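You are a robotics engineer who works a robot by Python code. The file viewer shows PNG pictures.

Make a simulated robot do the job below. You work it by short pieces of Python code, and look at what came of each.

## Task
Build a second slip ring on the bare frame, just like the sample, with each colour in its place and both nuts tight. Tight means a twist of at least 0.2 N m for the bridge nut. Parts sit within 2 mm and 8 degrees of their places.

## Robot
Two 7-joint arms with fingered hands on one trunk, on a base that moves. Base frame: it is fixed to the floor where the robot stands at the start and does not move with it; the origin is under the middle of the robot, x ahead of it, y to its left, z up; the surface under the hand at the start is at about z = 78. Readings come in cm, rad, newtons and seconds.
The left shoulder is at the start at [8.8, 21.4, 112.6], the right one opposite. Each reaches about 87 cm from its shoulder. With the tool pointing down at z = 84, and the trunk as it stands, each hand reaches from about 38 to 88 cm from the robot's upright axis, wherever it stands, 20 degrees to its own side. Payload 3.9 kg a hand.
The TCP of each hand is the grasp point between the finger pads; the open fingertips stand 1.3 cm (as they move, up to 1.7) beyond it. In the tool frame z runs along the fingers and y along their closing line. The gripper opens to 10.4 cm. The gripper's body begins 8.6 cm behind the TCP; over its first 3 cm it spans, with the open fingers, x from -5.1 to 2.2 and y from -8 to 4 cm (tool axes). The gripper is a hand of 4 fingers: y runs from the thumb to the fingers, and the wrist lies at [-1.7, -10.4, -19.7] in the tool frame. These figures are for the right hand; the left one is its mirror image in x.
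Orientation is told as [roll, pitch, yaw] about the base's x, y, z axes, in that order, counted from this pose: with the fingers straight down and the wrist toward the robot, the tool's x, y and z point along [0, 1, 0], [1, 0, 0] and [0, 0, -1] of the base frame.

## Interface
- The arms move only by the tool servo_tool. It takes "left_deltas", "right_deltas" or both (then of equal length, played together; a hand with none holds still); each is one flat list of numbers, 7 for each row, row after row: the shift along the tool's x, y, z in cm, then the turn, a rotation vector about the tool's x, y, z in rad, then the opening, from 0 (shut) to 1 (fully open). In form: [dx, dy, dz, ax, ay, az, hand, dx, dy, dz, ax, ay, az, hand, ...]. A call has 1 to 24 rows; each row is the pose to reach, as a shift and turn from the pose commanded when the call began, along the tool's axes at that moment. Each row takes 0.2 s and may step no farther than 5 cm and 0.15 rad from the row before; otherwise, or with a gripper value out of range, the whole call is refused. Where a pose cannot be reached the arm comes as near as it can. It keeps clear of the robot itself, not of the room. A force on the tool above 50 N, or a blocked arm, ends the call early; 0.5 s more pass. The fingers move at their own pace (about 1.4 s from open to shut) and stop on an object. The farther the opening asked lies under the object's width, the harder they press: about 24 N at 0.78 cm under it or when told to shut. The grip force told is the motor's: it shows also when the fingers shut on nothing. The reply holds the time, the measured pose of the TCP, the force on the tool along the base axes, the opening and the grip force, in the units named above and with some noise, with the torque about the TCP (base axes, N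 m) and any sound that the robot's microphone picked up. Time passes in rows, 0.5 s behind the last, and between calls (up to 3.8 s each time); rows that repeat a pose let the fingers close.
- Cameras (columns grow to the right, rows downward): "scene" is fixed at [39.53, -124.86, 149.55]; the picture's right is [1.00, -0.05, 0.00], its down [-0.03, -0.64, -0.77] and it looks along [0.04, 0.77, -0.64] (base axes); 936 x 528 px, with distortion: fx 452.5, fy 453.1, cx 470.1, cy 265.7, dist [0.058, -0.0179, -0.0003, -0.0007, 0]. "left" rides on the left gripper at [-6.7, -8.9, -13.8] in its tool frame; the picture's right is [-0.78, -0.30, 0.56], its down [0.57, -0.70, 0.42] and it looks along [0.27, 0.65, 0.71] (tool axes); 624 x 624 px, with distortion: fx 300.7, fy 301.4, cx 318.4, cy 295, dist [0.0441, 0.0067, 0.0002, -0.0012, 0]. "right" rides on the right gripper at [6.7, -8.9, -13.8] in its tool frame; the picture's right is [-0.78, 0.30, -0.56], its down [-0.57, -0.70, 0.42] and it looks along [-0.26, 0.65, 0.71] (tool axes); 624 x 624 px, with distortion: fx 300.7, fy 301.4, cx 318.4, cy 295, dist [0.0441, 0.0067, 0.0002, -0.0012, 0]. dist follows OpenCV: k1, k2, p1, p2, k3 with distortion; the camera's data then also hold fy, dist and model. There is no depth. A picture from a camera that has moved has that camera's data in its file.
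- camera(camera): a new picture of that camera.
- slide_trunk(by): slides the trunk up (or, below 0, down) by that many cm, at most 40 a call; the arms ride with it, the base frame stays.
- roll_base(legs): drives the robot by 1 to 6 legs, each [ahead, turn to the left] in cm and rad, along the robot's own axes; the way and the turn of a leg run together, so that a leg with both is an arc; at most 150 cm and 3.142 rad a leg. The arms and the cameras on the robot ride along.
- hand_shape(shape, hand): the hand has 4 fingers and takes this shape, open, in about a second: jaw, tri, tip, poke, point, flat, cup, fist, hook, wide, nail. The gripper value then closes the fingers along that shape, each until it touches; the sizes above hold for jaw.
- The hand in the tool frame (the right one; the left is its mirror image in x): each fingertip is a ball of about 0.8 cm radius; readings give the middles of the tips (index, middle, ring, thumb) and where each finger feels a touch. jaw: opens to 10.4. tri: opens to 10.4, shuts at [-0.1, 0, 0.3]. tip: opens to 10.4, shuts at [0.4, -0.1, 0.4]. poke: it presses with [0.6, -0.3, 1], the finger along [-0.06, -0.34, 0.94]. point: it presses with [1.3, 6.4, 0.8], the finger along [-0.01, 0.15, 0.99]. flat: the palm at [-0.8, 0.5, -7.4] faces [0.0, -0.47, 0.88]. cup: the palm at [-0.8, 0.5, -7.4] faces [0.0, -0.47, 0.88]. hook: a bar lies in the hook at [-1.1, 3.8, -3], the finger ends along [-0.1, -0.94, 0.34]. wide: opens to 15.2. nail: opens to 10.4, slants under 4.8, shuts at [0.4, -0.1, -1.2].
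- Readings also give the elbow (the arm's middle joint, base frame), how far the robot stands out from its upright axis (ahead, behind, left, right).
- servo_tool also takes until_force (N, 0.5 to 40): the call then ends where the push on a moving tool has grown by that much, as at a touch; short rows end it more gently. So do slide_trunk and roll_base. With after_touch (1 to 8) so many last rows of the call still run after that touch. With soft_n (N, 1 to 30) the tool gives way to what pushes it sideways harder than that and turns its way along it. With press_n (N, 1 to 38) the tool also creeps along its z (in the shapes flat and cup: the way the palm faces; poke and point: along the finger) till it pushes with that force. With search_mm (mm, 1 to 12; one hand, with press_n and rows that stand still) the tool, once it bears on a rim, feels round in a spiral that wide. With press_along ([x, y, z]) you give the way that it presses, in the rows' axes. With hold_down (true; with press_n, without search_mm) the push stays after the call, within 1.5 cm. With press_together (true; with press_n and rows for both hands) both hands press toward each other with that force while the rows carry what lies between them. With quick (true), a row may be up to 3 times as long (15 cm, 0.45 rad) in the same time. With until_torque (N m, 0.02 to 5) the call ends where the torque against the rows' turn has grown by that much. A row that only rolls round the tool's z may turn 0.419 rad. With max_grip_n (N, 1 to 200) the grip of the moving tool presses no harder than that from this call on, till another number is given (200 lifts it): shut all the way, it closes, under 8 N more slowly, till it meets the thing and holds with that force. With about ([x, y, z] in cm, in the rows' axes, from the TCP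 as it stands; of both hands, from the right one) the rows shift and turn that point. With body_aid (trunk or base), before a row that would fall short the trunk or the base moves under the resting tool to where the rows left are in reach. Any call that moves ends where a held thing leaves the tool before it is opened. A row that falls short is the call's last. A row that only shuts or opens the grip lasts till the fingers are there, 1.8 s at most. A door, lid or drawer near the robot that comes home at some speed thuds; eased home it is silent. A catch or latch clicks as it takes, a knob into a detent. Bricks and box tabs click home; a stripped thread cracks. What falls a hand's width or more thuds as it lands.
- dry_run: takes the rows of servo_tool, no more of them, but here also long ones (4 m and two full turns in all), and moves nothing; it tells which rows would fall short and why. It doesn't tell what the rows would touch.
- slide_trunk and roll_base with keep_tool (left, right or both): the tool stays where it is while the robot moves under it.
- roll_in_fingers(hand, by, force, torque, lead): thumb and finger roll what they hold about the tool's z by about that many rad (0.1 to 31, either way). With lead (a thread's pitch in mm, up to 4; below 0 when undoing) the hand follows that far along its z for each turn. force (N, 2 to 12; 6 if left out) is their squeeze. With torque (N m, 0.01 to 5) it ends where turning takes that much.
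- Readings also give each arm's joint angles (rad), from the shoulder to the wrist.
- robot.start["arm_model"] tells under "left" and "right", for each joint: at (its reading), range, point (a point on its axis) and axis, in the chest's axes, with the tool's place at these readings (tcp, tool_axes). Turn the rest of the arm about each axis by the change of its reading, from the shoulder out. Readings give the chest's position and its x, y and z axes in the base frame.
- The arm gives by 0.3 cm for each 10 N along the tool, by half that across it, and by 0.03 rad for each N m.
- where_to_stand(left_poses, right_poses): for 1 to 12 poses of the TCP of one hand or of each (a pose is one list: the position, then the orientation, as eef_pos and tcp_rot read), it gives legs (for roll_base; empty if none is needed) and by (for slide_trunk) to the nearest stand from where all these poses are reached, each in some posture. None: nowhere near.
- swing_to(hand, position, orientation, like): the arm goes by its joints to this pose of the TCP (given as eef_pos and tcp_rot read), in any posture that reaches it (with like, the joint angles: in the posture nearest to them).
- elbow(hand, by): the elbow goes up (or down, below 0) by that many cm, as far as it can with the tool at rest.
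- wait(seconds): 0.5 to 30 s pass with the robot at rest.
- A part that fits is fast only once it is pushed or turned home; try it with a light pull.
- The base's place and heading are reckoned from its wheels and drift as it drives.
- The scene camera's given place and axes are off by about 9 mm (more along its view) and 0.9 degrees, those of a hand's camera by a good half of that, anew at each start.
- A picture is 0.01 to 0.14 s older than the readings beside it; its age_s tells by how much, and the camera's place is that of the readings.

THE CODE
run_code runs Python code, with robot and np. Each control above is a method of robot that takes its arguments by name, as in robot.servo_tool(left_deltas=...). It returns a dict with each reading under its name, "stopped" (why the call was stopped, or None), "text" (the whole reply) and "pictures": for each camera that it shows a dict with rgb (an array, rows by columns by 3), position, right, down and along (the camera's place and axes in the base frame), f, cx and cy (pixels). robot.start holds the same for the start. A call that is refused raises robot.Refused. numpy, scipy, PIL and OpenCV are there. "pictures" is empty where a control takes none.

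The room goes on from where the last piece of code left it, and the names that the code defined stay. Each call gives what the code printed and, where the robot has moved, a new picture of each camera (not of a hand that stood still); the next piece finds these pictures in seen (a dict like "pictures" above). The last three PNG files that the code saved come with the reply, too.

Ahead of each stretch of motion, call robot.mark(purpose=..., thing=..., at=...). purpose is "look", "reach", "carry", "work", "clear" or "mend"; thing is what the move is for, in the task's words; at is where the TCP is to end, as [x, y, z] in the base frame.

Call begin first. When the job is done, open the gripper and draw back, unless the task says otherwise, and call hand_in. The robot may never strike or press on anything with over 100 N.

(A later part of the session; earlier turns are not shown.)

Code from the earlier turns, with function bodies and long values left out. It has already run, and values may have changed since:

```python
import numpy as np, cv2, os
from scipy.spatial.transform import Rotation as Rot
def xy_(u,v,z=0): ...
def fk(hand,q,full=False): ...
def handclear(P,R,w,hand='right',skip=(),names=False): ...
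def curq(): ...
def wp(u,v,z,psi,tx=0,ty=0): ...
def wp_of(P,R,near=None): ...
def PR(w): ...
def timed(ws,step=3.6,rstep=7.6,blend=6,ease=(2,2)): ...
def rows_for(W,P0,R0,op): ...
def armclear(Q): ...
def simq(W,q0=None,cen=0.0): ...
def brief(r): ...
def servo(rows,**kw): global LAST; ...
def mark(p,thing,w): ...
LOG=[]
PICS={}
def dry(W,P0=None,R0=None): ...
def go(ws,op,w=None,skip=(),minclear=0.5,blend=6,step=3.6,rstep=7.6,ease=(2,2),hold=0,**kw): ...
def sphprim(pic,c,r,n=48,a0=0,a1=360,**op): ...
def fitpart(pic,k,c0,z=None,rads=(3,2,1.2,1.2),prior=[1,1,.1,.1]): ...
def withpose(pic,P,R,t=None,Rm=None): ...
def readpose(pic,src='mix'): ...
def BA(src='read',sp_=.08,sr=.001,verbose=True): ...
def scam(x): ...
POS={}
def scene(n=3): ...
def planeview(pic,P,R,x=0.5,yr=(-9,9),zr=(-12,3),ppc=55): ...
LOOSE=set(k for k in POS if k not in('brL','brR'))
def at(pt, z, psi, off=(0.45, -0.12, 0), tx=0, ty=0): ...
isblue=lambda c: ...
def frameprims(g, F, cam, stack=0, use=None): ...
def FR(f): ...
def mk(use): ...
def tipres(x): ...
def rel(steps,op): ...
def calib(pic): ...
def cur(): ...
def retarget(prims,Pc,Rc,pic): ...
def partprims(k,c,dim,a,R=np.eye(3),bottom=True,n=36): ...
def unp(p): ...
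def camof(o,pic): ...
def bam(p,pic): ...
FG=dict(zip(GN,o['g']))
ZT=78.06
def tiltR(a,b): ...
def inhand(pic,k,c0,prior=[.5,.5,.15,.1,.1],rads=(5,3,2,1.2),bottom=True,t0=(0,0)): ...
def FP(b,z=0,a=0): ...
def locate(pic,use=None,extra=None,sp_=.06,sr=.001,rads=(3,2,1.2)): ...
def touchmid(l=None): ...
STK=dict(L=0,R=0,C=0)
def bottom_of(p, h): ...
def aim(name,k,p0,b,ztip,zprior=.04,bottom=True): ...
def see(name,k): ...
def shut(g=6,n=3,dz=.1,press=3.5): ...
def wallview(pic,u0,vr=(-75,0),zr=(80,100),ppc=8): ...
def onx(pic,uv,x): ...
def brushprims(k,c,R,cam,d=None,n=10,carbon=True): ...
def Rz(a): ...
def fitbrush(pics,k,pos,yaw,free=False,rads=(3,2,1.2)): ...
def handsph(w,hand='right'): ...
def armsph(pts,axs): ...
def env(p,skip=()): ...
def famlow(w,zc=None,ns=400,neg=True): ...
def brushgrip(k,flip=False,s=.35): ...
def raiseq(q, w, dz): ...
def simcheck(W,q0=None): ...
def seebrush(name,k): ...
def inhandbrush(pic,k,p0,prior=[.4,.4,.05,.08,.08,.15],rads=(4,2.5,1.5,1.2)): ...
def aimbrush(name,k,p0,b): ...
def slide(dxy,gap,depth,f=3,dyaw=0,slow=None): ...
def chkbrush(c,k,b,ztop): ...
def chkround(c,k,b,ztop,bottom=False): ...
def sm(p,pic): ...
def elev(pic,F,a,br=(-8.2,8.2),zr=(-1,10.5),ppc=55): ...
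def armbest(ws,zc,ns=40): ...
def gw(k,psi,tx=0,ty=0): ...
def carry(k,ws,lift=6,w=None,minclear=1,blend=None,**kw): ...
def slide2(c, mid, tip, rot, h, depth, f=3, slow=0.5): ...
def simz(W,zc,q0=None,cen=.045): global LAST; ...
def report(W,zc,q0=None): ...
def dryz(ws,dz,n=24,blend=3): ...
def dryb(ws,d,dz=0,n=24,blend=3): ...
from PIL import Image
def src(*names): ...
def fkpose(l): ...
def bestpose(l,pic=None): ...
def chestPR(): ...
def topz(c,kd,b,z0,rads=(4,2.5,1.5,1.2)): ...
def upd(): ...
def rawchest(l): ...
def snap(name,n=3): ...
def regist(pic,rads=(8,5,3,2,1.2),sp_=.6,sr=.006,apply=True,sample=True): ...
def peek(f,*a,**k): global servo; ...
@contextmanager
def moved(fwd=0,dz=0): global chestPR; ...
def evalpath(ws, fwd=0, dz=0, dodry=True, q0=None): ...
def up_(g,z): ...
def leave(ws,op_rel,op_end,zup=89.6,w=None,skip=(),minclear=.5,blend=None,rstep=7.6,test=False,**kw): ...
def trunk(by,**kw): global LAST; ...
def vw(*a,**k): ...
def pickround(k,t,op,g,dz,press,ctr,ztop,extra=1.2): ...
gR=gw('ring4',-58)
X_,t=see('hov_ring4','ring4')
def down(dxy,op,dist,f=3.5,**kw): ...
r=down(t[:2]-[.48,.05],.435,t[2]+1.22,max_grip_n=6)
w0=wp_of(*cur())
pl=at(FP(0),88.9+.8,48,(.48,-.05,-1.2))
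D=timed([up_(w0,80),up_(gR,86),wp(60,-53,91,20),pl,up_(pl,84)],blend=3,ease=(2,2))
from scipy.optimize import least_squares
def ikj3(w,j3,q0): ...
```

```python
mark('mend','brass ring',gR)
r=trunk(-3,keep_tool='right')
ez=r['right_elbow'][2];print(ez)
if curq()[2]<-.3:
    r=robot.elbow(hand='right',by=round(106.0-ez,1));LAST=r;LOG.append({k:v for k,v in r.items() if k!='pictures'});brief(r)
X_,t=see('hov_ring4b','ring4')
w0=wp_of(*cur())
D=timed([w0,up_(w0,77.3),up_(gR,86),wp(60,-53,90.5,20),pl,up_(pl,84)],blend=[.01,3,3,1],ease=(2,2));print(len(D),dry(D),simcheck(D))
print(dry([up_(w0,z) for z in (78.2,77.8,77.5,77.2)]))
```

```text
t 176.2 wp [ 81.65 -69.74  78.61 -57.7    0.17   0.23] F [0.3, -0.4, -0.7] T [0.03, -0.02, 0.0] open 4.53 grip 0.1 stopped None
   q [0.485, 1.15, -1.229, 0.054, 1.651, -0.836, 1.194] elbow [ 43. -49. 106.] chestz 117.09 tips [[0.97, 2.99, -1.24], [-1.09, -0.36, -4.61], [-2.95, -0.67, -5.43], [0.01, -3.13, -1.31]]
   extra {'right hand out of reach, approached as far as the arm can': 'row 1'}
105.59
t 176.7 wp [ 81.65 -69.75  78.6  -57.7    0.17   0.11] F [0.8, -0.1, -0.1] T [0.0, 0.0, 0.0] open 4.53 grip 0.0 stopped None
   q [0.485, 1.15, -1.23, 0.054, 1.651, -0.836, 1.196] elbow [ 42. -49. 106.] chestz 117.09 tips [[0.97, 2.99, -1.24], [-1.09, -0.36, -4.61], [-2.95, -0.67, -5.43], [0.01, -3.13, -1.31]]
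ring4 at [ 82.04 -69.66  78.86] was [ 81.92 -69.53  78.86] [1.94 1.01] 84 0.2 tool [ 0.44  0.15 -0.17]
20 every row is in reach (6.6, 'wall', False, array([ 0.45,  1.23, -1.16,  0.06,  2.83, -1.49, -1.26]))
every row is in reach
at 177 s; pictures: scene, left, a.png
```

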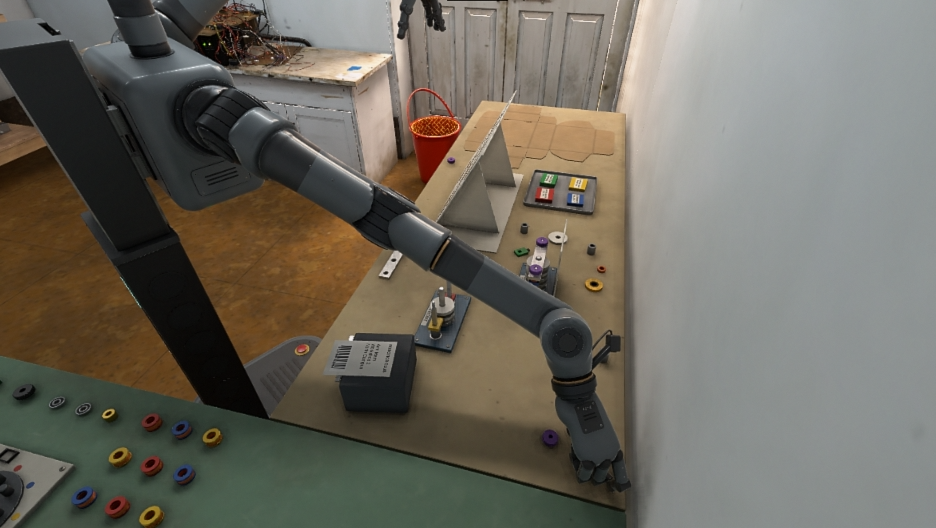

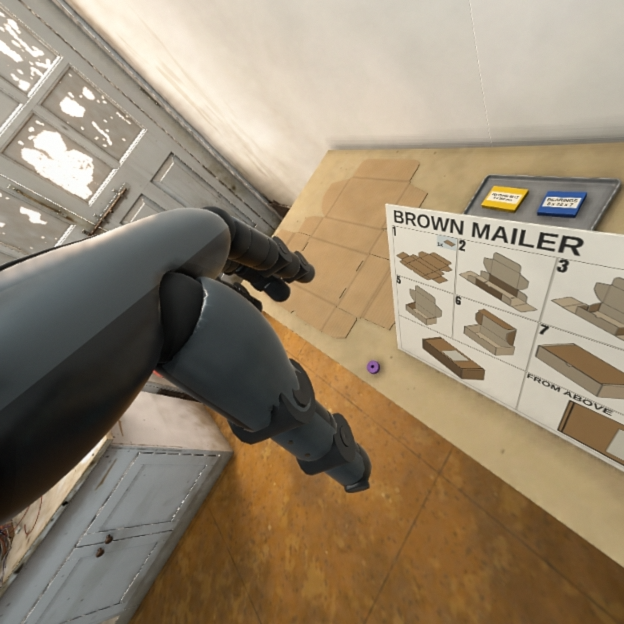

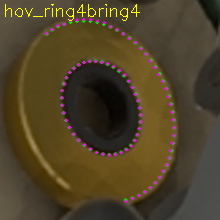

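```python
P0,R0=cur()
r_=robot.dry_run(right_deltas=rows_for(D,P0,R0,0));print(r_.keys());print(r_['text'][:1500])
for n in range(4,len(D),3): print(n,D[n].round(0),dry(D[:n+1])[:100])
# probes that tell the families apart
tail=lambda *ws:timed([D[-1]]+list(ws),blend=2,ease=(0,0))
def dd(A): return dry(A[np.linspace(0,len(A)-1,min(25,len(A))).round().astype(int)[1:]])[:170]
print('sp3',dd(np.vstack([D,tail(up_(pl,91),up_(gw('sp3',22),87),gw('sp3',22))])))
print(LAST['text'])
```

```text
dict_keys(['stopped', 'text', 'every row is in reach', 'right fingertips at the last pose, as now bent (base frame)', 'pictures'])
every row is in reach
right fingertips at the last pose, as now bent (base frame): [[36.6, -55.9, 85.0], [34.7, -59.4, 88.4], [35.4, -61.2, 89.2], [31.8, -59.9, 85.1]]
4 [ 78. -67.  87. -47.   0.   0.] every row is in reach
7 [ 72. -63.  88. -25.   0.   0.] every row is in reach
10 [ 66. -58.  89.  -2.   0.   0.] every row is in reach
13 [ 60. -53.  90.  20.   0.   0.] every row is in reach
16 [ 52. -47.  89.  42.   0.   0.] every row is in reach
19 [ 50. -46.  84.  48.   0.   0.] every row is in reach
sp3 every row is in reach
time: 176.7
left_eef_pos: [31.34, -3.59, 121.87]
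left_tcp_rot: [0.0, -0.002, 0.727]
left_contact_force: [-0.4, 0.2, -0.3]
left_wrist_torque: [-0.01, 0.0, -0.03]
left_opening: 10.36
left_gripper_force: 0.1
left_shape: jaw
left_fingertips: [[-1.15, 5.89, 0.3], [1.03, 5.93, 0.36], [3.51, 6.01, 0.02], [-0.06, -6.02, 0.14]]
left_joint angles: [2.072, 0.604, -1.393, 1.108, -1.602, 1.443, -2.18]
left_elbow: [-9.18, 2.08, 135.2]
right_eef_pos: [57.21, -90.88, 78.6]
right_tcp_rot: [0.002, 0.003, -1.309]
right_contact_force: [0.8, -0.1, -0.1]
right_wrist_torque: [0.0, 0.0, 0.0]
right_opening: 4.53
right_gripper_force: 0.0
right_shape: nail
right_fingertips: [[0.97, 2.99, -1.24], [-1.09, -0.36, -4.61], [-2.95, -0.67, -5.43], [0.01, -3.13, -1.31]]
right_joint angles: [0.485, 1.15, -1.23, 0.054, 1.651, -0.836, 1.196]
right_elbow: [25.99, -59.27, 105.51]
trunk travel left (down, up): [-62.2, 31.8]
robot x, y, heading: [-19.35, -37.4, 0.727]
stands out: [67.7, 23.8, 29.8, 97.8]
chest position: [-19.11, -37.19, 117.09]
chest axes: [[0.7475, 0.6642, 0.0], [-0.6642, 0.7475, 0.0003], [0.0002, -0.0002, 1.0]]
at 177 s; pictures: scene
```

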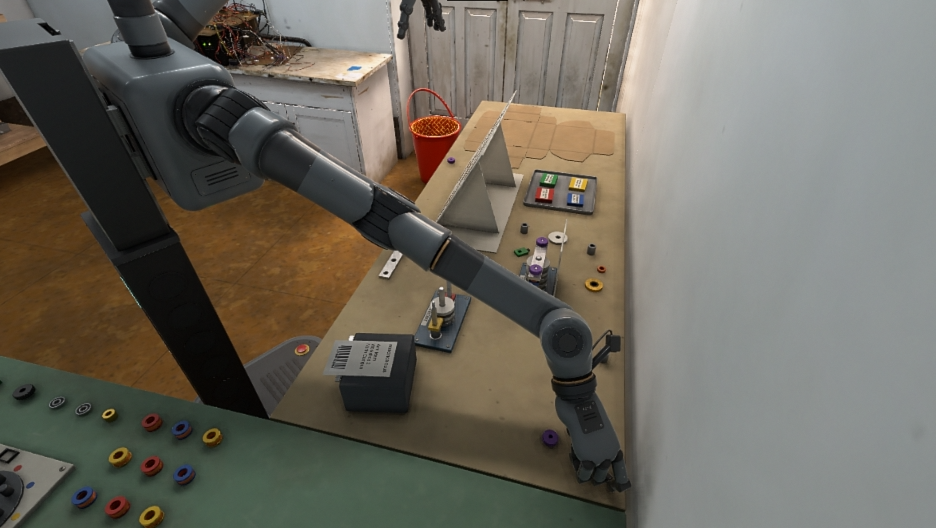

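```python
c_,Rc_=chestPR();q0=curq()
def qw(q):
    P,R=fk('right',q);return wp_of(c_+Rc_@P,Rc_@R)
for zt in [78.6,80]:
  for j3 in [-.3,0,.3]:
    q1,cost=ikj3(up_(w0,zt),j3,np.array([.08,1.17,0,.52,.63,-1.03,1.35]))
    Wq=np.array([qw(q0+(q1-q0)*s_) for s_ in np.linspace(0,1,11)])
    print(zt,j3,q1.round(2),round(cost,4),'dev',(Wq-Wq[0]).min(0).round(1),(Wq-Wq[0]).max(0).round(1),min(handclear(*PR(x),4.5,names=True) for x in Wq))
```

```text
78.6 -0.3 [ 0.09  1.25 -0.3   0.54  0.89 -0.97  1.43] 0.0 dev [-2.6 -0.6 -4.1 -1.3  0.  -3.8] [0.1 0.  0.  0.  3.5 0. ] (np.float64(-3.1), 'table')
78.6 0 [ 0.15  1.15  0.    0.44  0.6  -1.    1.32] 0.0 dev [-2.6 -0.  -4.7 -0.2  0.  -4.2] [0.1 1.3 0.  0.7 4.4 0. ] (np.float64(-3.8), 'table')
78.6 0.3 [ 0.28  1.08  0.3   0.3   0.26 -0.97  1.22] 0.0003 dev [-1.5 -0.  -3.7  0.  -0.  -2.9] [0.  2.6 0.  2.3 3.8 0. ] (np.float64(-2.7), 'table')
80 -0.3 [ 0.01  1.3  -0.3   0.64  0.94 -1.    1.47] 0.0 dev [-3.  -1.1 -4.  -2.1  0.  -4.2] [0.1 0.  1.2 0.  4.  0. ] (np.float64(-3.0), 'table')
80 0 [ 0.05  1.19  0.    0.57  0.66 -1.05  1.37] 0.0 dev [-3.4 -0.1 -5.2 -0.7  0.  -5.3] [0.1 1.  1.2 0.4 5.6 0. ] (np.float64(-4.4), 'table')
80 0.3 [ 0.15  1.09  0.3   0.48  0.34 -1.07  1.25] 0.0 dev [-2.9 -0.  -5.4  0.   0.  -5. ] [0.1 3.4 1.2 2.8 6.3 0. ] (np.float64(-4.6), 'table')
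at 177 s; pictures: none, as the robot has not moved
```

```python
def ikfix(w,j,val,q0):
    c,Rc=chestPR();P,R=PR(w);Pt=(P-c)@Rc;Rt=Rc.T@R
    def f(x):
        q=np.insert(x,j,val);p,r=fk('right',q);return np.r_[p-Pt,20*Rot.from_matrix(r@Rt.T).as_rotvec()]
    s=least_squares(f,np.delete(q0,j));return np.insert(s.x,j,val),s.cost
def selfmotion(w,q,step=.12,n=40,sgn=1):
    c,Rc=chestPR();P,R=PR(w);Pt=(P-c)@Rc;Rt=Rc.T@R
    def f(q): p,r=fk('right',q);return np.r_[p-Pt,20*Rot.from_matrix(r@Rt.T).as_rotvec()]
    def J(q): return np.array([(f(q+1e-5*e)-f(q))/1e-5 for e in np.eye(7)]).T
    out=[];prev=None
    for i in range(n):
        for _ in range(4): q=q-np.linalg.pinv(J(q))@f(q)
        out.append(q.copy());v=np.linalg.svd(J(q))[2][-1]
        v=v*np.sign(v[2])*sgn if prev is None else v*np.sign(v@prev)
        prev=v;q=q+step*v
    return np.array(out)
for z in [78.6,77.5]:
    wz=up_(wp_of(*fkpose(LAST)),z)
    Q=selfmotion(wz,curq(),.25,24);cl,n_,sc,el=armclear(Q)
    print(z)
    for q,e in zip(Q,el): print(q.round(2),e.round(1))
q1,_=ikj3(w0,-1.23,np.array([.29,1.49,-1.23,.69,1.54,-.79,1.59]))
Wq=np.array([qw(q0+(q1-q0)*s_) for s_ in np.linspace(0,1,11)]);print(q1.round(2),(Wq-Wq[0]).min(0).round(1),(Wq-Wq[0]).max(0).round(1))
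```

```text
78.6
[ 0.48  1.15 -1.23  0.07  1.65 -0.83  1.21] [ 42.4 -49.5 105.8]
[ 0.47  1.15 -1.05  0.07  1.48 -0.84  1.21] [ 42.5 -49.3 106.1]
[ 0.46  1.15 -0.87  0.07  1.3  -0.84  1.21] [ 42.6 -49.2 106.4]
[ 0.45  1.15 -0.69  0.07  1.13 -0.85  1.21] [ 42.7 -49.2 106.6]
[ 0.45  1.14 -0.51  0.08  0.96 -0.86  1.2 ] [ 42.8 -49.2 106.9]
[ 0.44  1.14 -0.33  0.08  0.78 -0.86  1.2 ] [ 42.9 -49.4 107.2]
[ 0.43  1.13 -0.15  0.09  0.61 -0.87  1.2 ] [ 43.  -49.6 107.4]
[ 0.42  1.12  0.03  0.11  0.44 -0.88  1.2 ] [ 43.  -49.9 107.6]
[ 0.4   1.11  0.21  0.13  0.28 -0.9   1.19] [ 42.9 -50.3 107.5]
[ 0.35  1.08  0.38  0.2   0.15 -0.93  1.19] [ 42.5 -51.2 106.8]
[ 0.33  1.08  0.38  0.24  0.15 -0.95  1.19] [ 42.3 -51.5 106.5]
[ 0.26  1.08  0.3   0.33  0.27 -0.98  1.22] [ 41.6 -52.8 105.7]
[ 0.19  1.11  0.16  0.4   0.43 -1.    1.27] [ 41.2 -54.1 105.6]
[ 0.13  1.15  0.01  0.46  0.6  -1.01  1.33] [ 40.9 -55.4 105.9]
[ 0.09  1.2  -0.15  0.51  0.76 -1.    1.39] [ 40.8 -56.4 106.6]
[ 0.07  1.26 -0.32  0.56  0.91 -0.97  1.44] [ 40.9 -57.2 107.6]
[ 0.08  1.32 -0.5   0.59  1.06 -0.94  1.49] [ 41.1 -57.6 108.7]
[ 0.11  1.37 -0.69  0.62  1.2  -0.9   1.53] [ 41.5 -57.6 109.8]
[ 0.16  1.41 -0.88  0.64  1.33 -0.85  1.56] [ 41.8 -57.3 110.8]
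[ 0.23  1.44 -1.08  0.65  1.45 -0.81  1.57] [ 42.2 -56.9 111.6]
[ 0.32  1.46 -1.28  0.66  1.57 -0.77  1.58] [ 42.6 -56.2 112.3]
[ 0.42  1.47 -1.48  0.66  1.68 -0.74  1.57] [ 43.  -55.5 112.8]
[ 0.51  1.47 -1.67  0.65  1.8  -0.7   1.56] [ 43.3 -54.6 113. ]
[ 0.6   1.45 -1.86  0.63  1.93 -0.67  1.53] [ 43.6 -53.7 113.1]
77.5
[ 0.44  1.18 -1.24  0.15  1.64 -0.81  1.27] [ 42.3 -50.6 106.1]
[ 0.42  1.18 -1.06  0.15  1.47 -0.82  1.27] [ 42.3 -50.5 106.1]
[ 0.41  1.17 -0.88  0.16  1.3  -0.84  1.27] [ 42.3 -50.6 106.2]
[ 0.39  1.16 -0.69  0.17  1.13 -0.85  1.27] [ 42.4 -50.7 106.3]
[ 0.36  1.16 -0.51  0.18  0.97 -0.87  1.27] [ 42.3 -51.  106.4]
[ 0.33  1.15 -0.32  0.21  0.81 -0.89  1.28] [ 42.2 -51.4 106.4]
[ 0.27  1.14 -0.17  0.28  0.68 -0.92  1.29] [ 41.9 -52.6 106.1]
[ 0.24  1.15 -0.17  0.32  0.69 -0.93  1.31] [ 41.7 -53.2 106.1]
[ 0.18  1.18 -0.27  0.4   0.81 -0.94  1.37] [ 41.3 -54.6 106.3]
[ 0.15  1.24 -0.43  0.46  0.96 -0.93  1.42] [ 41.3 -55.7 107.1]
[ 0.15  1.29 -0.61  0.51  1.11 -0.9   1.47] [ 41.5 -56.2 108. ]
[ 0.18  1.33 -0.8   0.54  1.25 -0.86  1.5 ] [ 41.7 -56.3 108.9]
[ 0.23  1.37 -0.99  0.56  1.39 -0.82  1.53] [ 42.1 -56.1 109.8]
[ 0.3   1.4  -1.19  0.57  1.52 -0.79  1.54] [ 42.4 -55.7 110.5]
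[ 0.38  1.41 -1.38  0.57  1.64 -0.75  1.54] [ 42.8 -55.1 111. ]
[ 0.46  1.41 -1.58  0.57  1.77 -0.72  1.53] [ 43.1 -54.3 111.3]
[ 0.53  1.39 -1.76  0.55  1.91 -0.69  1.5 ] [ 43.3 -53.4 111.3]
[ 0.6   1.37 -1.93  0.51  2.06 -0.67  1.46] [ 43.5 -52.5 111. ]
[ 0.63  1.32 -2.09  0.45  2.23 -0.66  1.4 ] [ 43.5 -51.7 110.3]
[ 0.63  1.27 -2.2   0.36  2.4  -0.68  1.33] [ 43.3 -51.1 109.1]
[ 0.61  1.24 -2.2   0.3   2.45 -0.7   1.3 ] [ 43.  -51.  108.2]
[ 0.58  1.22 -2.14  0.25  2.42 -0.73  1.28] [ 42.7 -51.  107.4]
[ 0.54  1.21 -1.96  0.2   2.29 -0.75  1.27] [ 42.5 -51.  106.7]
[ 0.51  1.2  -1.77  0.18  2.12 -0.77  1.27] [ 42.3 -50.9 106.3]
[ 0.3   1.46 -1.23  0.65  1.54 -0.79  1.57] [ 0.  -0.2 -0.1 -0.1 -0.2 -0.1] [0.8 0.  0.  0.  0.  0.2]
at 177 s; pictures: none, as the robot has not moved
```

```python
qn=np.array([0.3,1.4,-1.19,0.57,1.52,-0.79,1.54])
for dz in [0,6,8]:
    sh_=np.array([0,0,dz,0,0,0]);g0=up_(w0,77.5)
    for psiC in [48]:
        pl=at(FP(0),88.9+.8,psiC,(.48,-.05,-1.2))
        D=timed([up_(w0,77.5+max(dz,7)),wp(60,-53,90.5,20),pl,up_(pl,84)],blend=[3,1],ease=(2,2))
        S=timed([D[-1],up_(pl,91),up_(gw('sp3',22),87),gw('sp3',22),up_(gw('sp3',22),87),wp(52,-50.6,91.5,35),wp(50.1,-50.6,90,35),wp(50.1,-50.6,84,35)],blend=2,ease=(0,0))
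        A=np.vstack([g0,D-sh_]);print(dz,'carry',dd(np.vstack([w0,A])))
        print('   sp3',dd(np.vstack([w0,g0,g0,g0,D-sh_,S-sh_])))
        with moved(0,dz):
            Q,ok=simq(np.vstack([D,S]),qn,.045);cl,n_,sc,el=armclear(Q);n=len(D)-1
            print('   sim',ok[:n].all(),ok.all(),Q[n].round(2),el[n].round(0),Q[-1].round(2),round(cl.min(),1))
```

```text
0 carry every row is in reach
   sp3 every row is in reach
   sim False False [ 1.3   2.54 -2.43  2.07 -0.71  0.13  2.12] [ 27. -70. 128.] [ 1.07  2.54 -2.25  2.12 -1.29 -0.05  2.97] 8.7
6 carry every row is in reach
   sp3 every row is in reach
   sim False False [ 1.42  2.36 -2.54  1.98 -1.48 -0.06  2.97] [ 32. -68. 132.] [ 1.31  2.43 -2.54  1.99 -1.35 -0.14  2.97] 9.4
8 carry every row is in reach
   sp3 every row is in reach
   sim False False [ 1.21  2.17 -2.47  1.95 -1.35 -0.25  2.97] [ 36. -65. 135.] [-0.29  2.16 -1.03  2.25  2.47  0.59 -0.32] 9.4
at 177 s; pictures: scene
```

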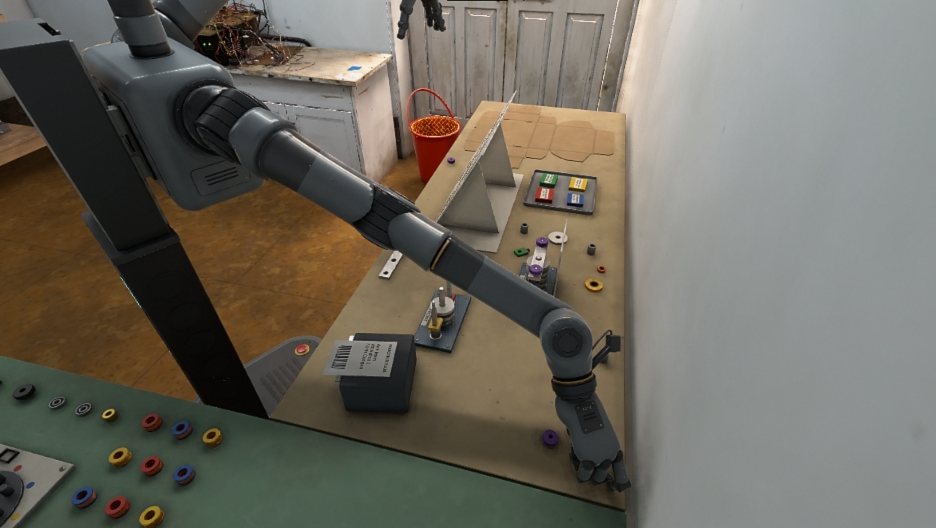

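```python
mark('reach','brass ring',gR)
r=down(t[:2]-[.48,.05],.435,t[2]+1.25,max_grip_n=6)
assert r['right_opening']<5 and r['right_eef_pos'][2]<77.85
shut(6,dz=.12,press=3.5)
HP,inf,im=inhand(snap('in_ring4'),'ring',[.48,0,-1.2],prior=[.5,.5,.04,.1,.1]);print('held',HP[:3].round(2),np.degrees(HP[3:]).round(1),inf['n']);Image.fromarray(im).save('b.png')
pl=at(FP(0),88.9+.8+.15,48,tuple(HP[:3]));w0=wp_of(*cur())
D=timed([up_(w0,w0[2]+7),wp(76,-65,88,-38),wp(60,-53,90.7,20),pl],blend=[3,3],ease=(2,2))
print(len(D),dry(D-[0,0,7,0,0,0]))
```

```text
t 178.7 wp [ 81.63 -69.89  77.61 -57.7    0.11   0.23] F [-0.2, -0.2, 2.1] T [-0.02, -0.06, 0.0] open 4.49 grip 0.0 stopped stopped in row 5 (right hand): the force on the tool changed by as much as was asked; the commanded pose now lies on the row's line, as far along as the tool got
   q [0.443, 1.183, -1.232, 0.145, 1.635, -0.815, 1.264] elbow [ 42. -50. 106.] chestz 116.95 tips [[1.03, 2.85, -1.22], [-1.09, -0.36, -4.61], [-2.95, -0.67, -5.43], [0.06, -3.12, -1.32]]
   extra {'right_touch': [[1.44, 2.49, -0.44], None, None, None], "right joints allow a turn about the tool's z of": [0.0, 0.0], 'stopped in row 5 (right hand)': "the force on the tool changed by as much as was asked; the commanded pose now lies on the row's line, as far along as the tool got"}
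t 179.8 wp [ 81.6  -69.93  77.57 -57.7    0.11   0.23] F [-1.0, -0.3, 2.7] T [0.0, -0.06, -0.03] open 3.56 grip 5.9 stopped None
   q [0.445, 1.182, -1.232, 0.143, 1.635, -0.813, 1.264] elbow [ 42. -50. 106.] chestz 116.95 tips [[0.85, 2.38, -1.22], [-1.11, -0.41, -4.96], [-3.0, -0.68, -5.77], [0.08, -2.76, -1.32]]
   extra {'left_mean force': [0.01, 0.2, -0.06], 'right_mean force': [-0.12, -1.18, 2.44], 'right_touch': [[0.97, 1.88, -0.95], None, None, [0.12, -2.02, -1.29]], "right joints allow a turn about the tool's z of": [0.0, 0.0]}
held [ 0.53  0.02 -1.16] [0.8 1.7] 126
16 every row is in reach
at 180 s; pictures: scene, right, b.png
```

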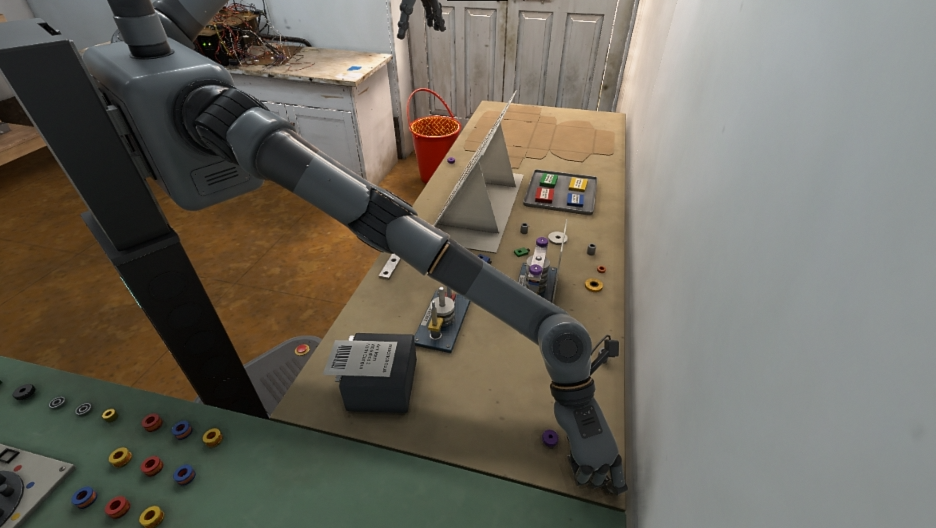

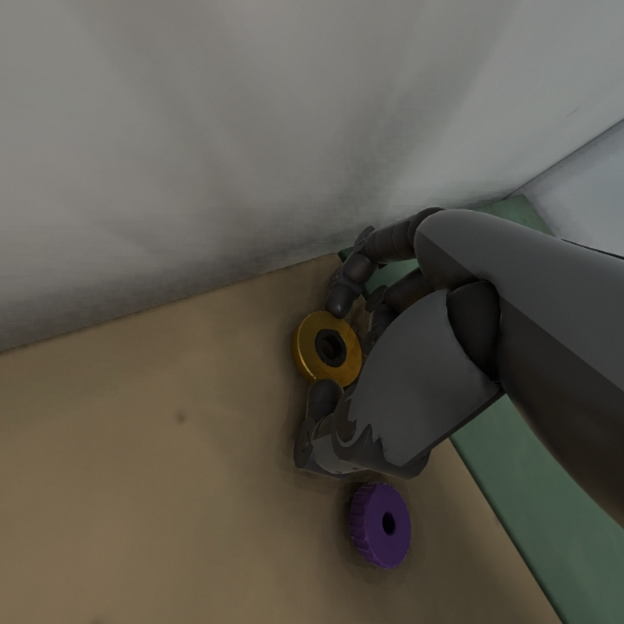

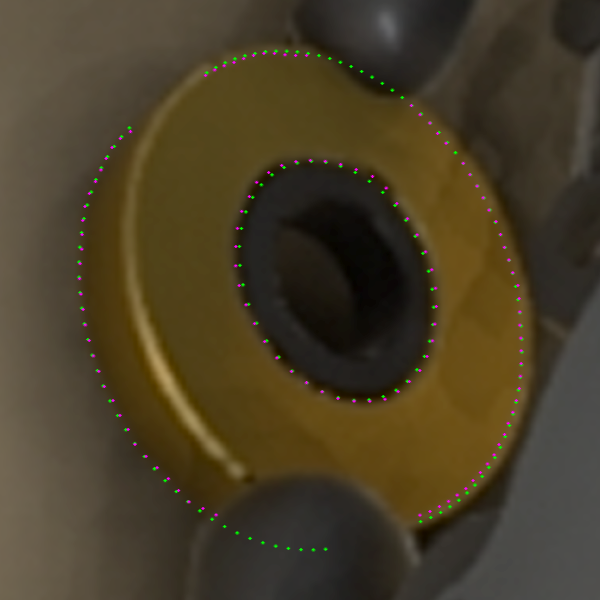

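```python
mark('carry','brass ring',up_(pl,83.9));LOOSE.discard('ring4')
r=trunk(7)
assert r['right_touch'][0] and r['right_touch'][3]
r=go([wp(76,-65,88,-38),wp(60,-53,90.7,20),pl],0,blend=[3,3],minclear=.8)
sh,HP,c=aim('aim_R3','ring',HP,0,FG['hz'])
```

```text
t 181.2 wp [ 81.52 -69.78  84.41 -57.7    0.17   0.11] F [-0.3, 0.5, -0.5] T [0.01, 0.02, -0.04] open 3.39 grip 5.5 stopped None
   q [0.447, 1.18, -1.267, 0.141, 1.669, -0.812, 1.262] elbow [ 42. -50. 113.] chestz 123.93 tips [[0.96, 2.3, -1.16], [-1.12, -0.28, -5.72], [-3.0, -0.47, -6.34], [0.02, -2.72, -1.36]]
   extra {'right_touch': [[0.92, 1.78, -1.11], None, None, [0.07, -1.96, -1.05]]}
rows 16 clear (np.float64(1.3), 'frame') every row is in reach arm (8.1, 'wall', False, array([ 0.41,  1.19, -1.1 ,  0.06,  2.83, -1.44, -1.3 ]))
t 186.4 wp [ 50.22 -45.39  88.5   47.67  -0.06   0.06] F [0.7, 0.7, -0.8] T [-0.03, -0.02, 0.0] open 3.18 grip 6.3 stopped None
   q [-0.939, 0.51, 0.565, 2.335, 0.892, -0.953, -0.054] elbow [ 15. -72. 109.] chestz 123.97 tips [[0.92, 2.29, -1.14], [-1.12, -0.28, -5.72], [-3.0, -0.36, -6.41], [-0.03, -2.53, -1.28]]
   extra {'right_touch': [[0.71, 1.81, -0.8], None, None, [-0.19, -2.04, -0.57]], "right joints allow a turn about the tool's z of": [4.538, -3.491]}
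   arm clear [np.float64(15.753670374327573), 'frame']
locate aim_R3 [-0.06 -0.1  -0.07] [ 0.0001  0.0001 -0.    ] 160 0.24
part [ 0.74 -0.31 -1.11] [-6.   1.3] 111 0.34 under [ 0.75 -0.23 -0.32] tip [0.37 0.02 0.78] shift [-0.38  0.24  1.1 ] touch [[0.71, 1.81, -0.8], None, None, [-0.19, -2.04, -0.57]]
at 186 s; pictures: scene, right, left, a.png
```

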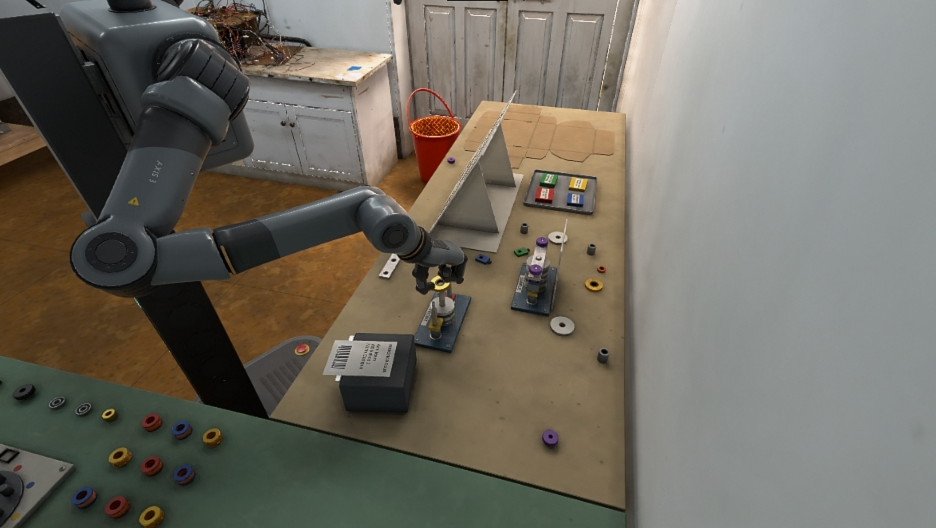

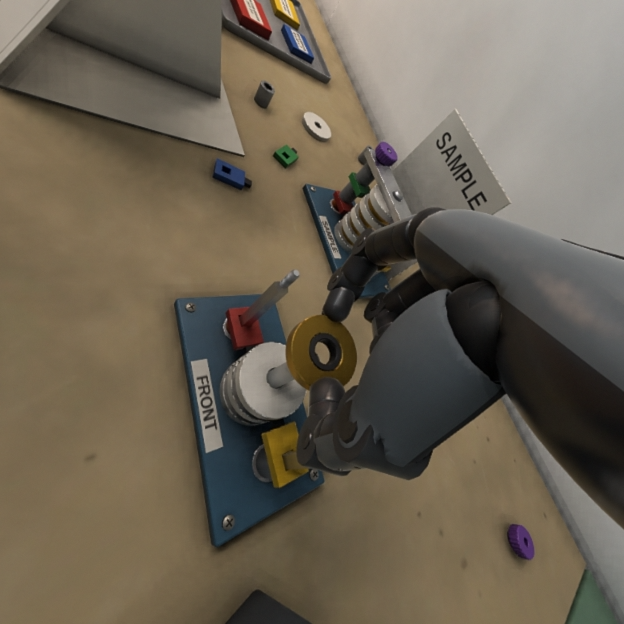

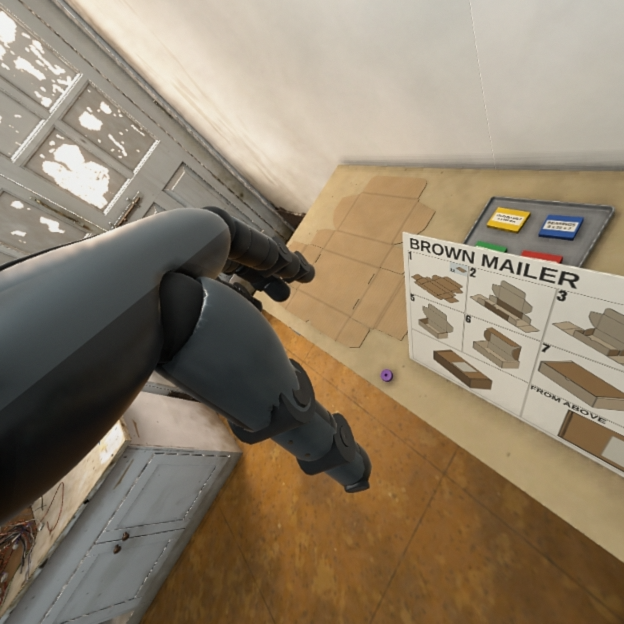

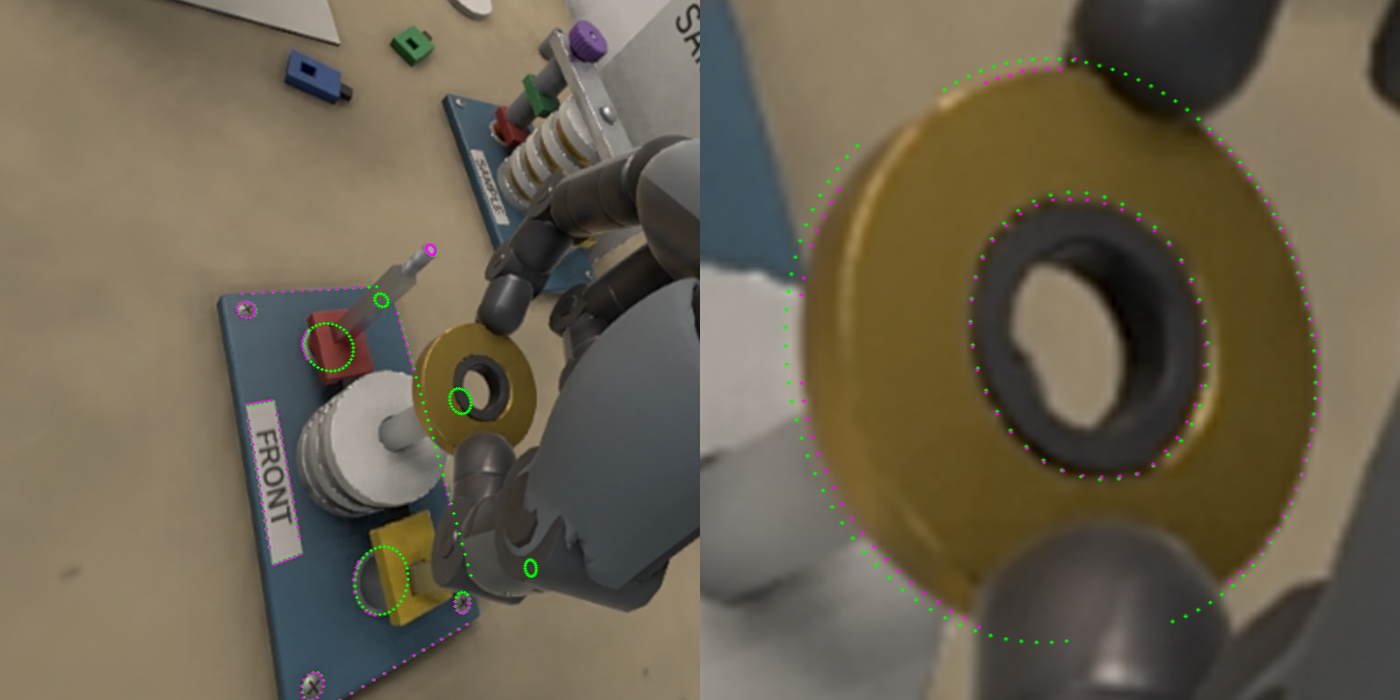

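```python
ims=[]
for zp,z0 in [(.3,-.8),(.03,-.95),(.03,-.8)]:
    p,inf,im=inhand(PICS['aim_R3'],'ring',[.6,-.1,z0],prior=[.5,.5,zp,.2,.2],t0=np.radians([-6,1]));ims.append(cv2.resize(im,(500,500)))
    print(p[:3].round(2),np.degrees(p[3:]).round(1),inf['n'],round(inf['rms'],2),'mid',bottom_of(p,.4).round(2),'under',bottom_of(p,.8).round(2))
for nm in ['in_ring4']:
    p,inf,im=inhand(PICS[nm],'ring',[.5,0,-1.2],prior=[.5,.5,.3,.2,.2]);print(nm,p[:3].round(2),np.degrees(p[3:]).round(1),inf['n'],round(inf['rms'],2))
    cc=calib(PICS[nm]);print(' true top z in tool',((xy_(*POS['ring4'])-cc['P'])@cc['R']).round(2))
Image.fromarray(np.hstack(ims)).save('a.png')
import dis
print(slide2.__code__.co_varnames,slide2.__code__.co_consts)
tip=(xy_(*FP(0,FG['hz']))-c['P'])@c['R'];print(tip)
_=peek(slide2,c,np.array([.6,-.1,-.5]),tip,np.radians([6,-1,0]),.8,4.)
print(tiltR(np.radians([-6,0])) if tiltR.__code__.co_argcount==1 else tiltR(np.radians(-6),0))
```

```text
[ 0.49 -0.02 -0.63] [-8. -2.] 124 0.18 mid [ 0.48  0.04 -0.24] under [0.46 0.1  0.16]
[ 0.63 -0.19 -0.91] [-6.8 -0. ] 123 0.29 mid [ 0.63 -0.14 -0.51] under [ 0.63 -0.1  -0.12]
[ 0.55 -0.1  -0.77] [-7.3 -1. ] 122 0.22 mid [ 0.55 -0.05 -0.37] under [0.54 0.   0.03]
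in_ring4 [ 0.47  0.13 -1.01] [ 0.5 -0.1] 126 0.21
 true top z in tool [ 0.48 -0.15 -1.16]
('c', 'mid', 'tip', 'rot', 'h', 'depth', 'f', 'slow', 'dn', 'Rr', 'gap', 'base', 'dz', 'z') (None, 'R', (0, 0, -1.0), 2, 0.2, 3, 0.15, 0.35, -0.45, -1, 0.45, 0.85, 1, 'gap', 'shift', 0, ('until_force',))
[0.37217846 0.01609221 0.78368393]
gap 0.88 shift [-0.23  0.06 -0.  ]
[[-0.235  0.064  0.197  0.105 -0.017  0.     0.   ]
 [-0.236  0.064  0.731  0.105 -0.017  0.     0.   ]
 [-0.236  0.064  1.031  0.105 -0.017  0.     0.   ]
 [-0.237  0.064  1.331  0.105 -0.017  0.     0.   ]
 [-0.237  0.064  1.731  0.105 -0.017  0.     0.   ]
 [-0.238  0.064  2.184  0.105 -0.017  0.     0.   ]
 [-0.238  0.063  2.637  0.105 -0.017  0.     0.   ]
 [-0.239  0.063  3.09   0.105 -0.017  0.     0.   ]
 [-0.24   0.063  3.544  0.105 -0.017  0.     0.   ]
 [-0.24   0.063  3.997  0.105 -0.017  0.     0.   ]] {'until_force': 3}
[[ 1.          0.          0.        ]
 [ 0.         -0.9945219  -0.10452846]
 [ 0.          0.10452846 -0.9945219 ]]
at 186 s; pictures: a.png
```

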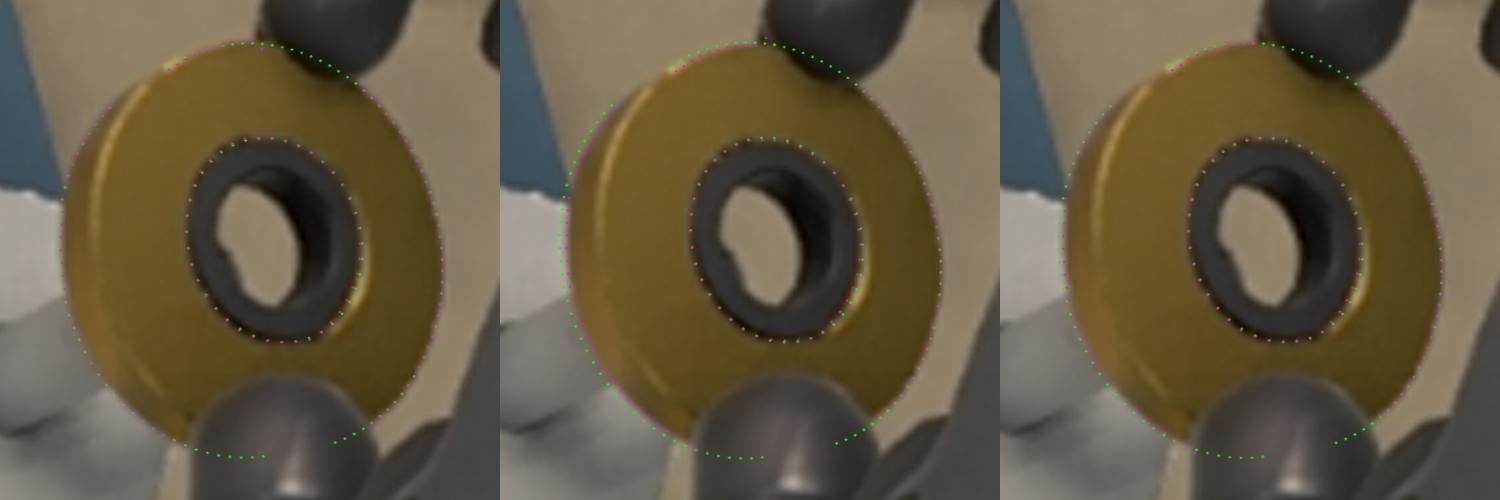

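```python
rot=np.radians([6.5,.8,0])
rows=rel([np.r_[-.17,.02,z,rot] for z in [.4,.8,1.2,1.7,2.2,2.7,3.2,3.7,4.2]],0)
r=servo(rows,until_force=3)
c=locate(snap('on_R3'));Image.fromarray(vw(c,xy_(*FP(0,6)),12,900)).save('a.png')
```

```text
t 188.5 wp [ 50.39 -45.48  85.57  47.73   6.53   0.57] F [-1.1, -0.3, -1.0] T [-0.02, -0.03, -0.01] open 3.17 grip 6.1 stopped stopped in row 8 (right hand): the force on the tool changed by as much as was asked; the commanded pose now lies on the row's line, as far along as the tool got
   q [-0.878, 0.583, 0.501, 2.248, 0.86, -1.023, -0.003] elbow [ 17. -72. 109.] chestz 123.97 tips [[0.92, 2.25, -1.1], [-1.12, -0.28, -5.72], [-3.0, -0.36, -6.41], [0.13, -2.63, -1.31]]
   extra {'right_touch': [[0.74, 1.71, -0.83], None, None, [0.36, -2.12, -0.44]], "right joints allow a turn about the tool's z of": [4.363, -3.491], 'stopped in row 8 (right hand)': "the force on the tool changed by as much as was asked; the commanded pose now lies on the row's line, as far along as the tool got"}
locate on_R3 [-0.09 -0.1  -0.08] [ 0.0007  0.0002 -0.0003] 156 0.25
at 188 s; pictures: scene, right, a.png
```

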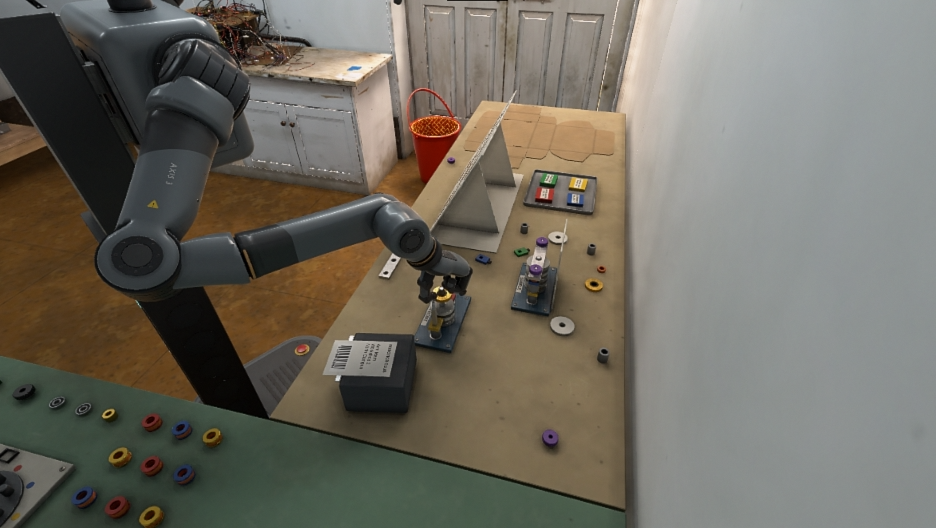

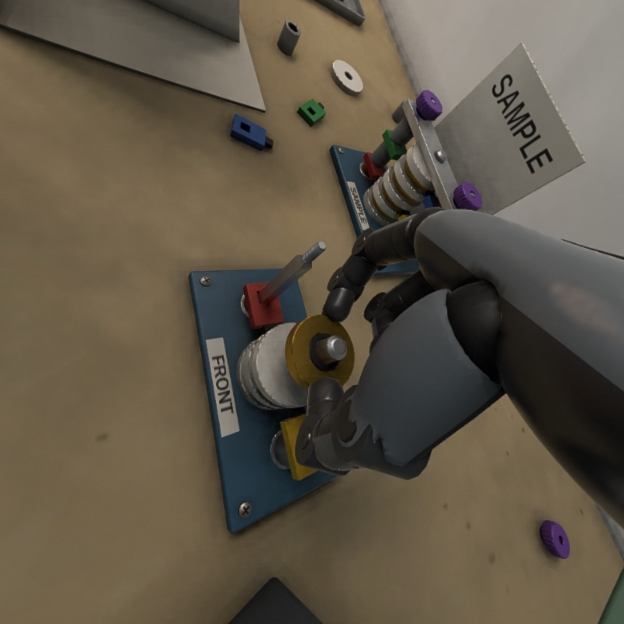

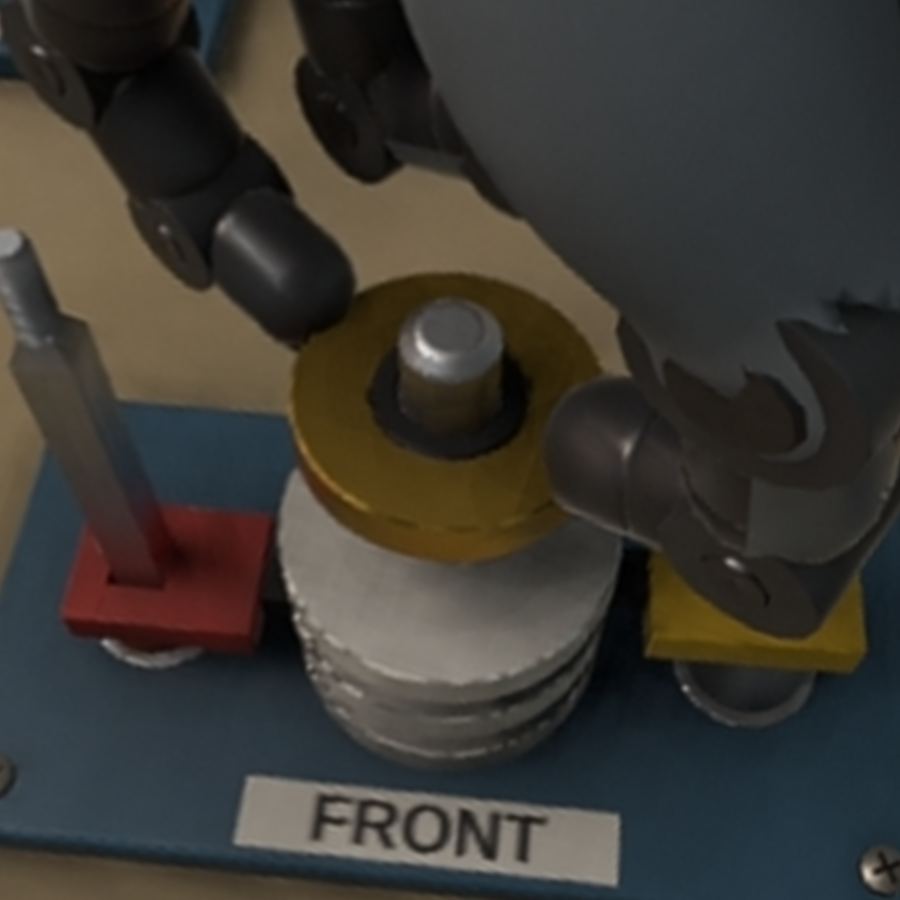

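```python
print(handclear(*cur(),3.2,names=True),handclear(*cur(),4.5,names=True))
STK['C']=4.9
CL=np.array([np.sin(np.radians(14)),np.cos(np.radians(14)),0])
def leanw(pt,z,psi,lam,off,roll=0):
    _,R0=PR(wp(0,0,0,psi));R=R0@Rot.from_rotvec(np.radians(lam)*CL).as_matrix()@Rot.from_rotvec(np.radians(roll)*np.cross(CL,[0,0,1])).as_matrix()
    return wp_of(xy_(pt[0],pt[1],z)-R@np.array(off),R,psi)
OFFS=(.43,-.12,-1.25)
for psi in [25,35,45,55,65,75]:
    o=[]
    for lam in [0,-10,-15,-20,-25,-30]:
        g=leanw(POS['sp3'],ZT+1.95,psi,lam,OFFS);hc=handclear(*PR(g),3.1,skip=('sp3',),names=True)
        e=evalpath([wp(50.3,-45.4,91,48),wp(70,-47,88,psi),up_(g,84),g],dodry=False)
        o.append((lam,float(hc[0]),hc[1][:4],e[0],e[1],float(e[3][3])))
    print(psi,o)
```

```text
(np.float64(0.7), 'frame') (np.float64(0.7), 'frame')
25 [(0, 0.0, 'wall', False, 7.2, 0.4), (-10, 0.3, 'wall', True, 4.3, 0.7), (-15, 0.4, 'wall', True, 3.5, 0.78), (-20, 0.6, 'wall', True, 3.3, 0.82), (-25, 0.7, 'wall', True, 2.8, 0.83), (-30, 0.8, 'wall', True, 1.7, 0.83)]
35 [(0, -0.3, 'wall', False, 8.3, 0.08), (-10, 0.1, 'wall', True, 6.4, 0.59), (-15, 0.3, 'wall', True, 5.1, 0.74), (-20, 0.5, 'wall', True, 4.4, 0.82), (-25, 0.8, 'wall', True, 4.5, 0.86), (-30, 1.0, 'tabl', True, 3.5, 0.88)]
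45 [(0, -0.4, 'wall', False, 7.4, 0.06), (-10, 0.0, 'wall', False, 8.8, 0.17), (-15, 0.3, 'wall', True, 7.4, 0.6), (-20, 0.5, 'wall', True, 6.2, 0.76), (-25, 0.8, 'wall', True, 5.6, 0.85), (-30, 1.0, 'tabl', True, 5.7, 0.9)]
55 [(0, -0.4, 'wall', False, 7.6, 0.4), (-10, 0.1, 'wall', False, 8.0, 0.32), (-15, 0.3, 'wall', False, 9.3, 0.42), (-20, 0.6, 'wall', True, 9.0, 0.56), (-25, 0.9, 'wall', True, 7.8, 0.75), (-30, 1.0, 'tabl', True, 7.2, 0.86)]
65 [(0, -0.4, 'wall', False, 7.9, 0.15), (-10, 0.3, 'wall', False, 8.1, 0.74), (-15, 0.5, 'wall', False, 9.0, 0.12), (-20, 0.8, 'wall', False, 9.3, 0.61), (-25, 1.0, 'tabl', False, 10.1, 0.44), (-30, 1.0, 'tabl', True, 10.2, 0.67)]
75 [(0, -0.2, 'wall', False, 6.5, 0.24), (-10, 0.6, 'wall', False, 7.1, 0.68), (-15, 0.9, 'wall', False, 7.3, 0.48), (-20, 1.0, 'tabl', False, 8.8, 0.06), (-25, 1.0, 'tabl', False, 9.2, 0.06), (-30, 1.0, 'tabl', False, 10.3, 0.4)]
at 188 s; pictures: none, as the robot has not moved
```

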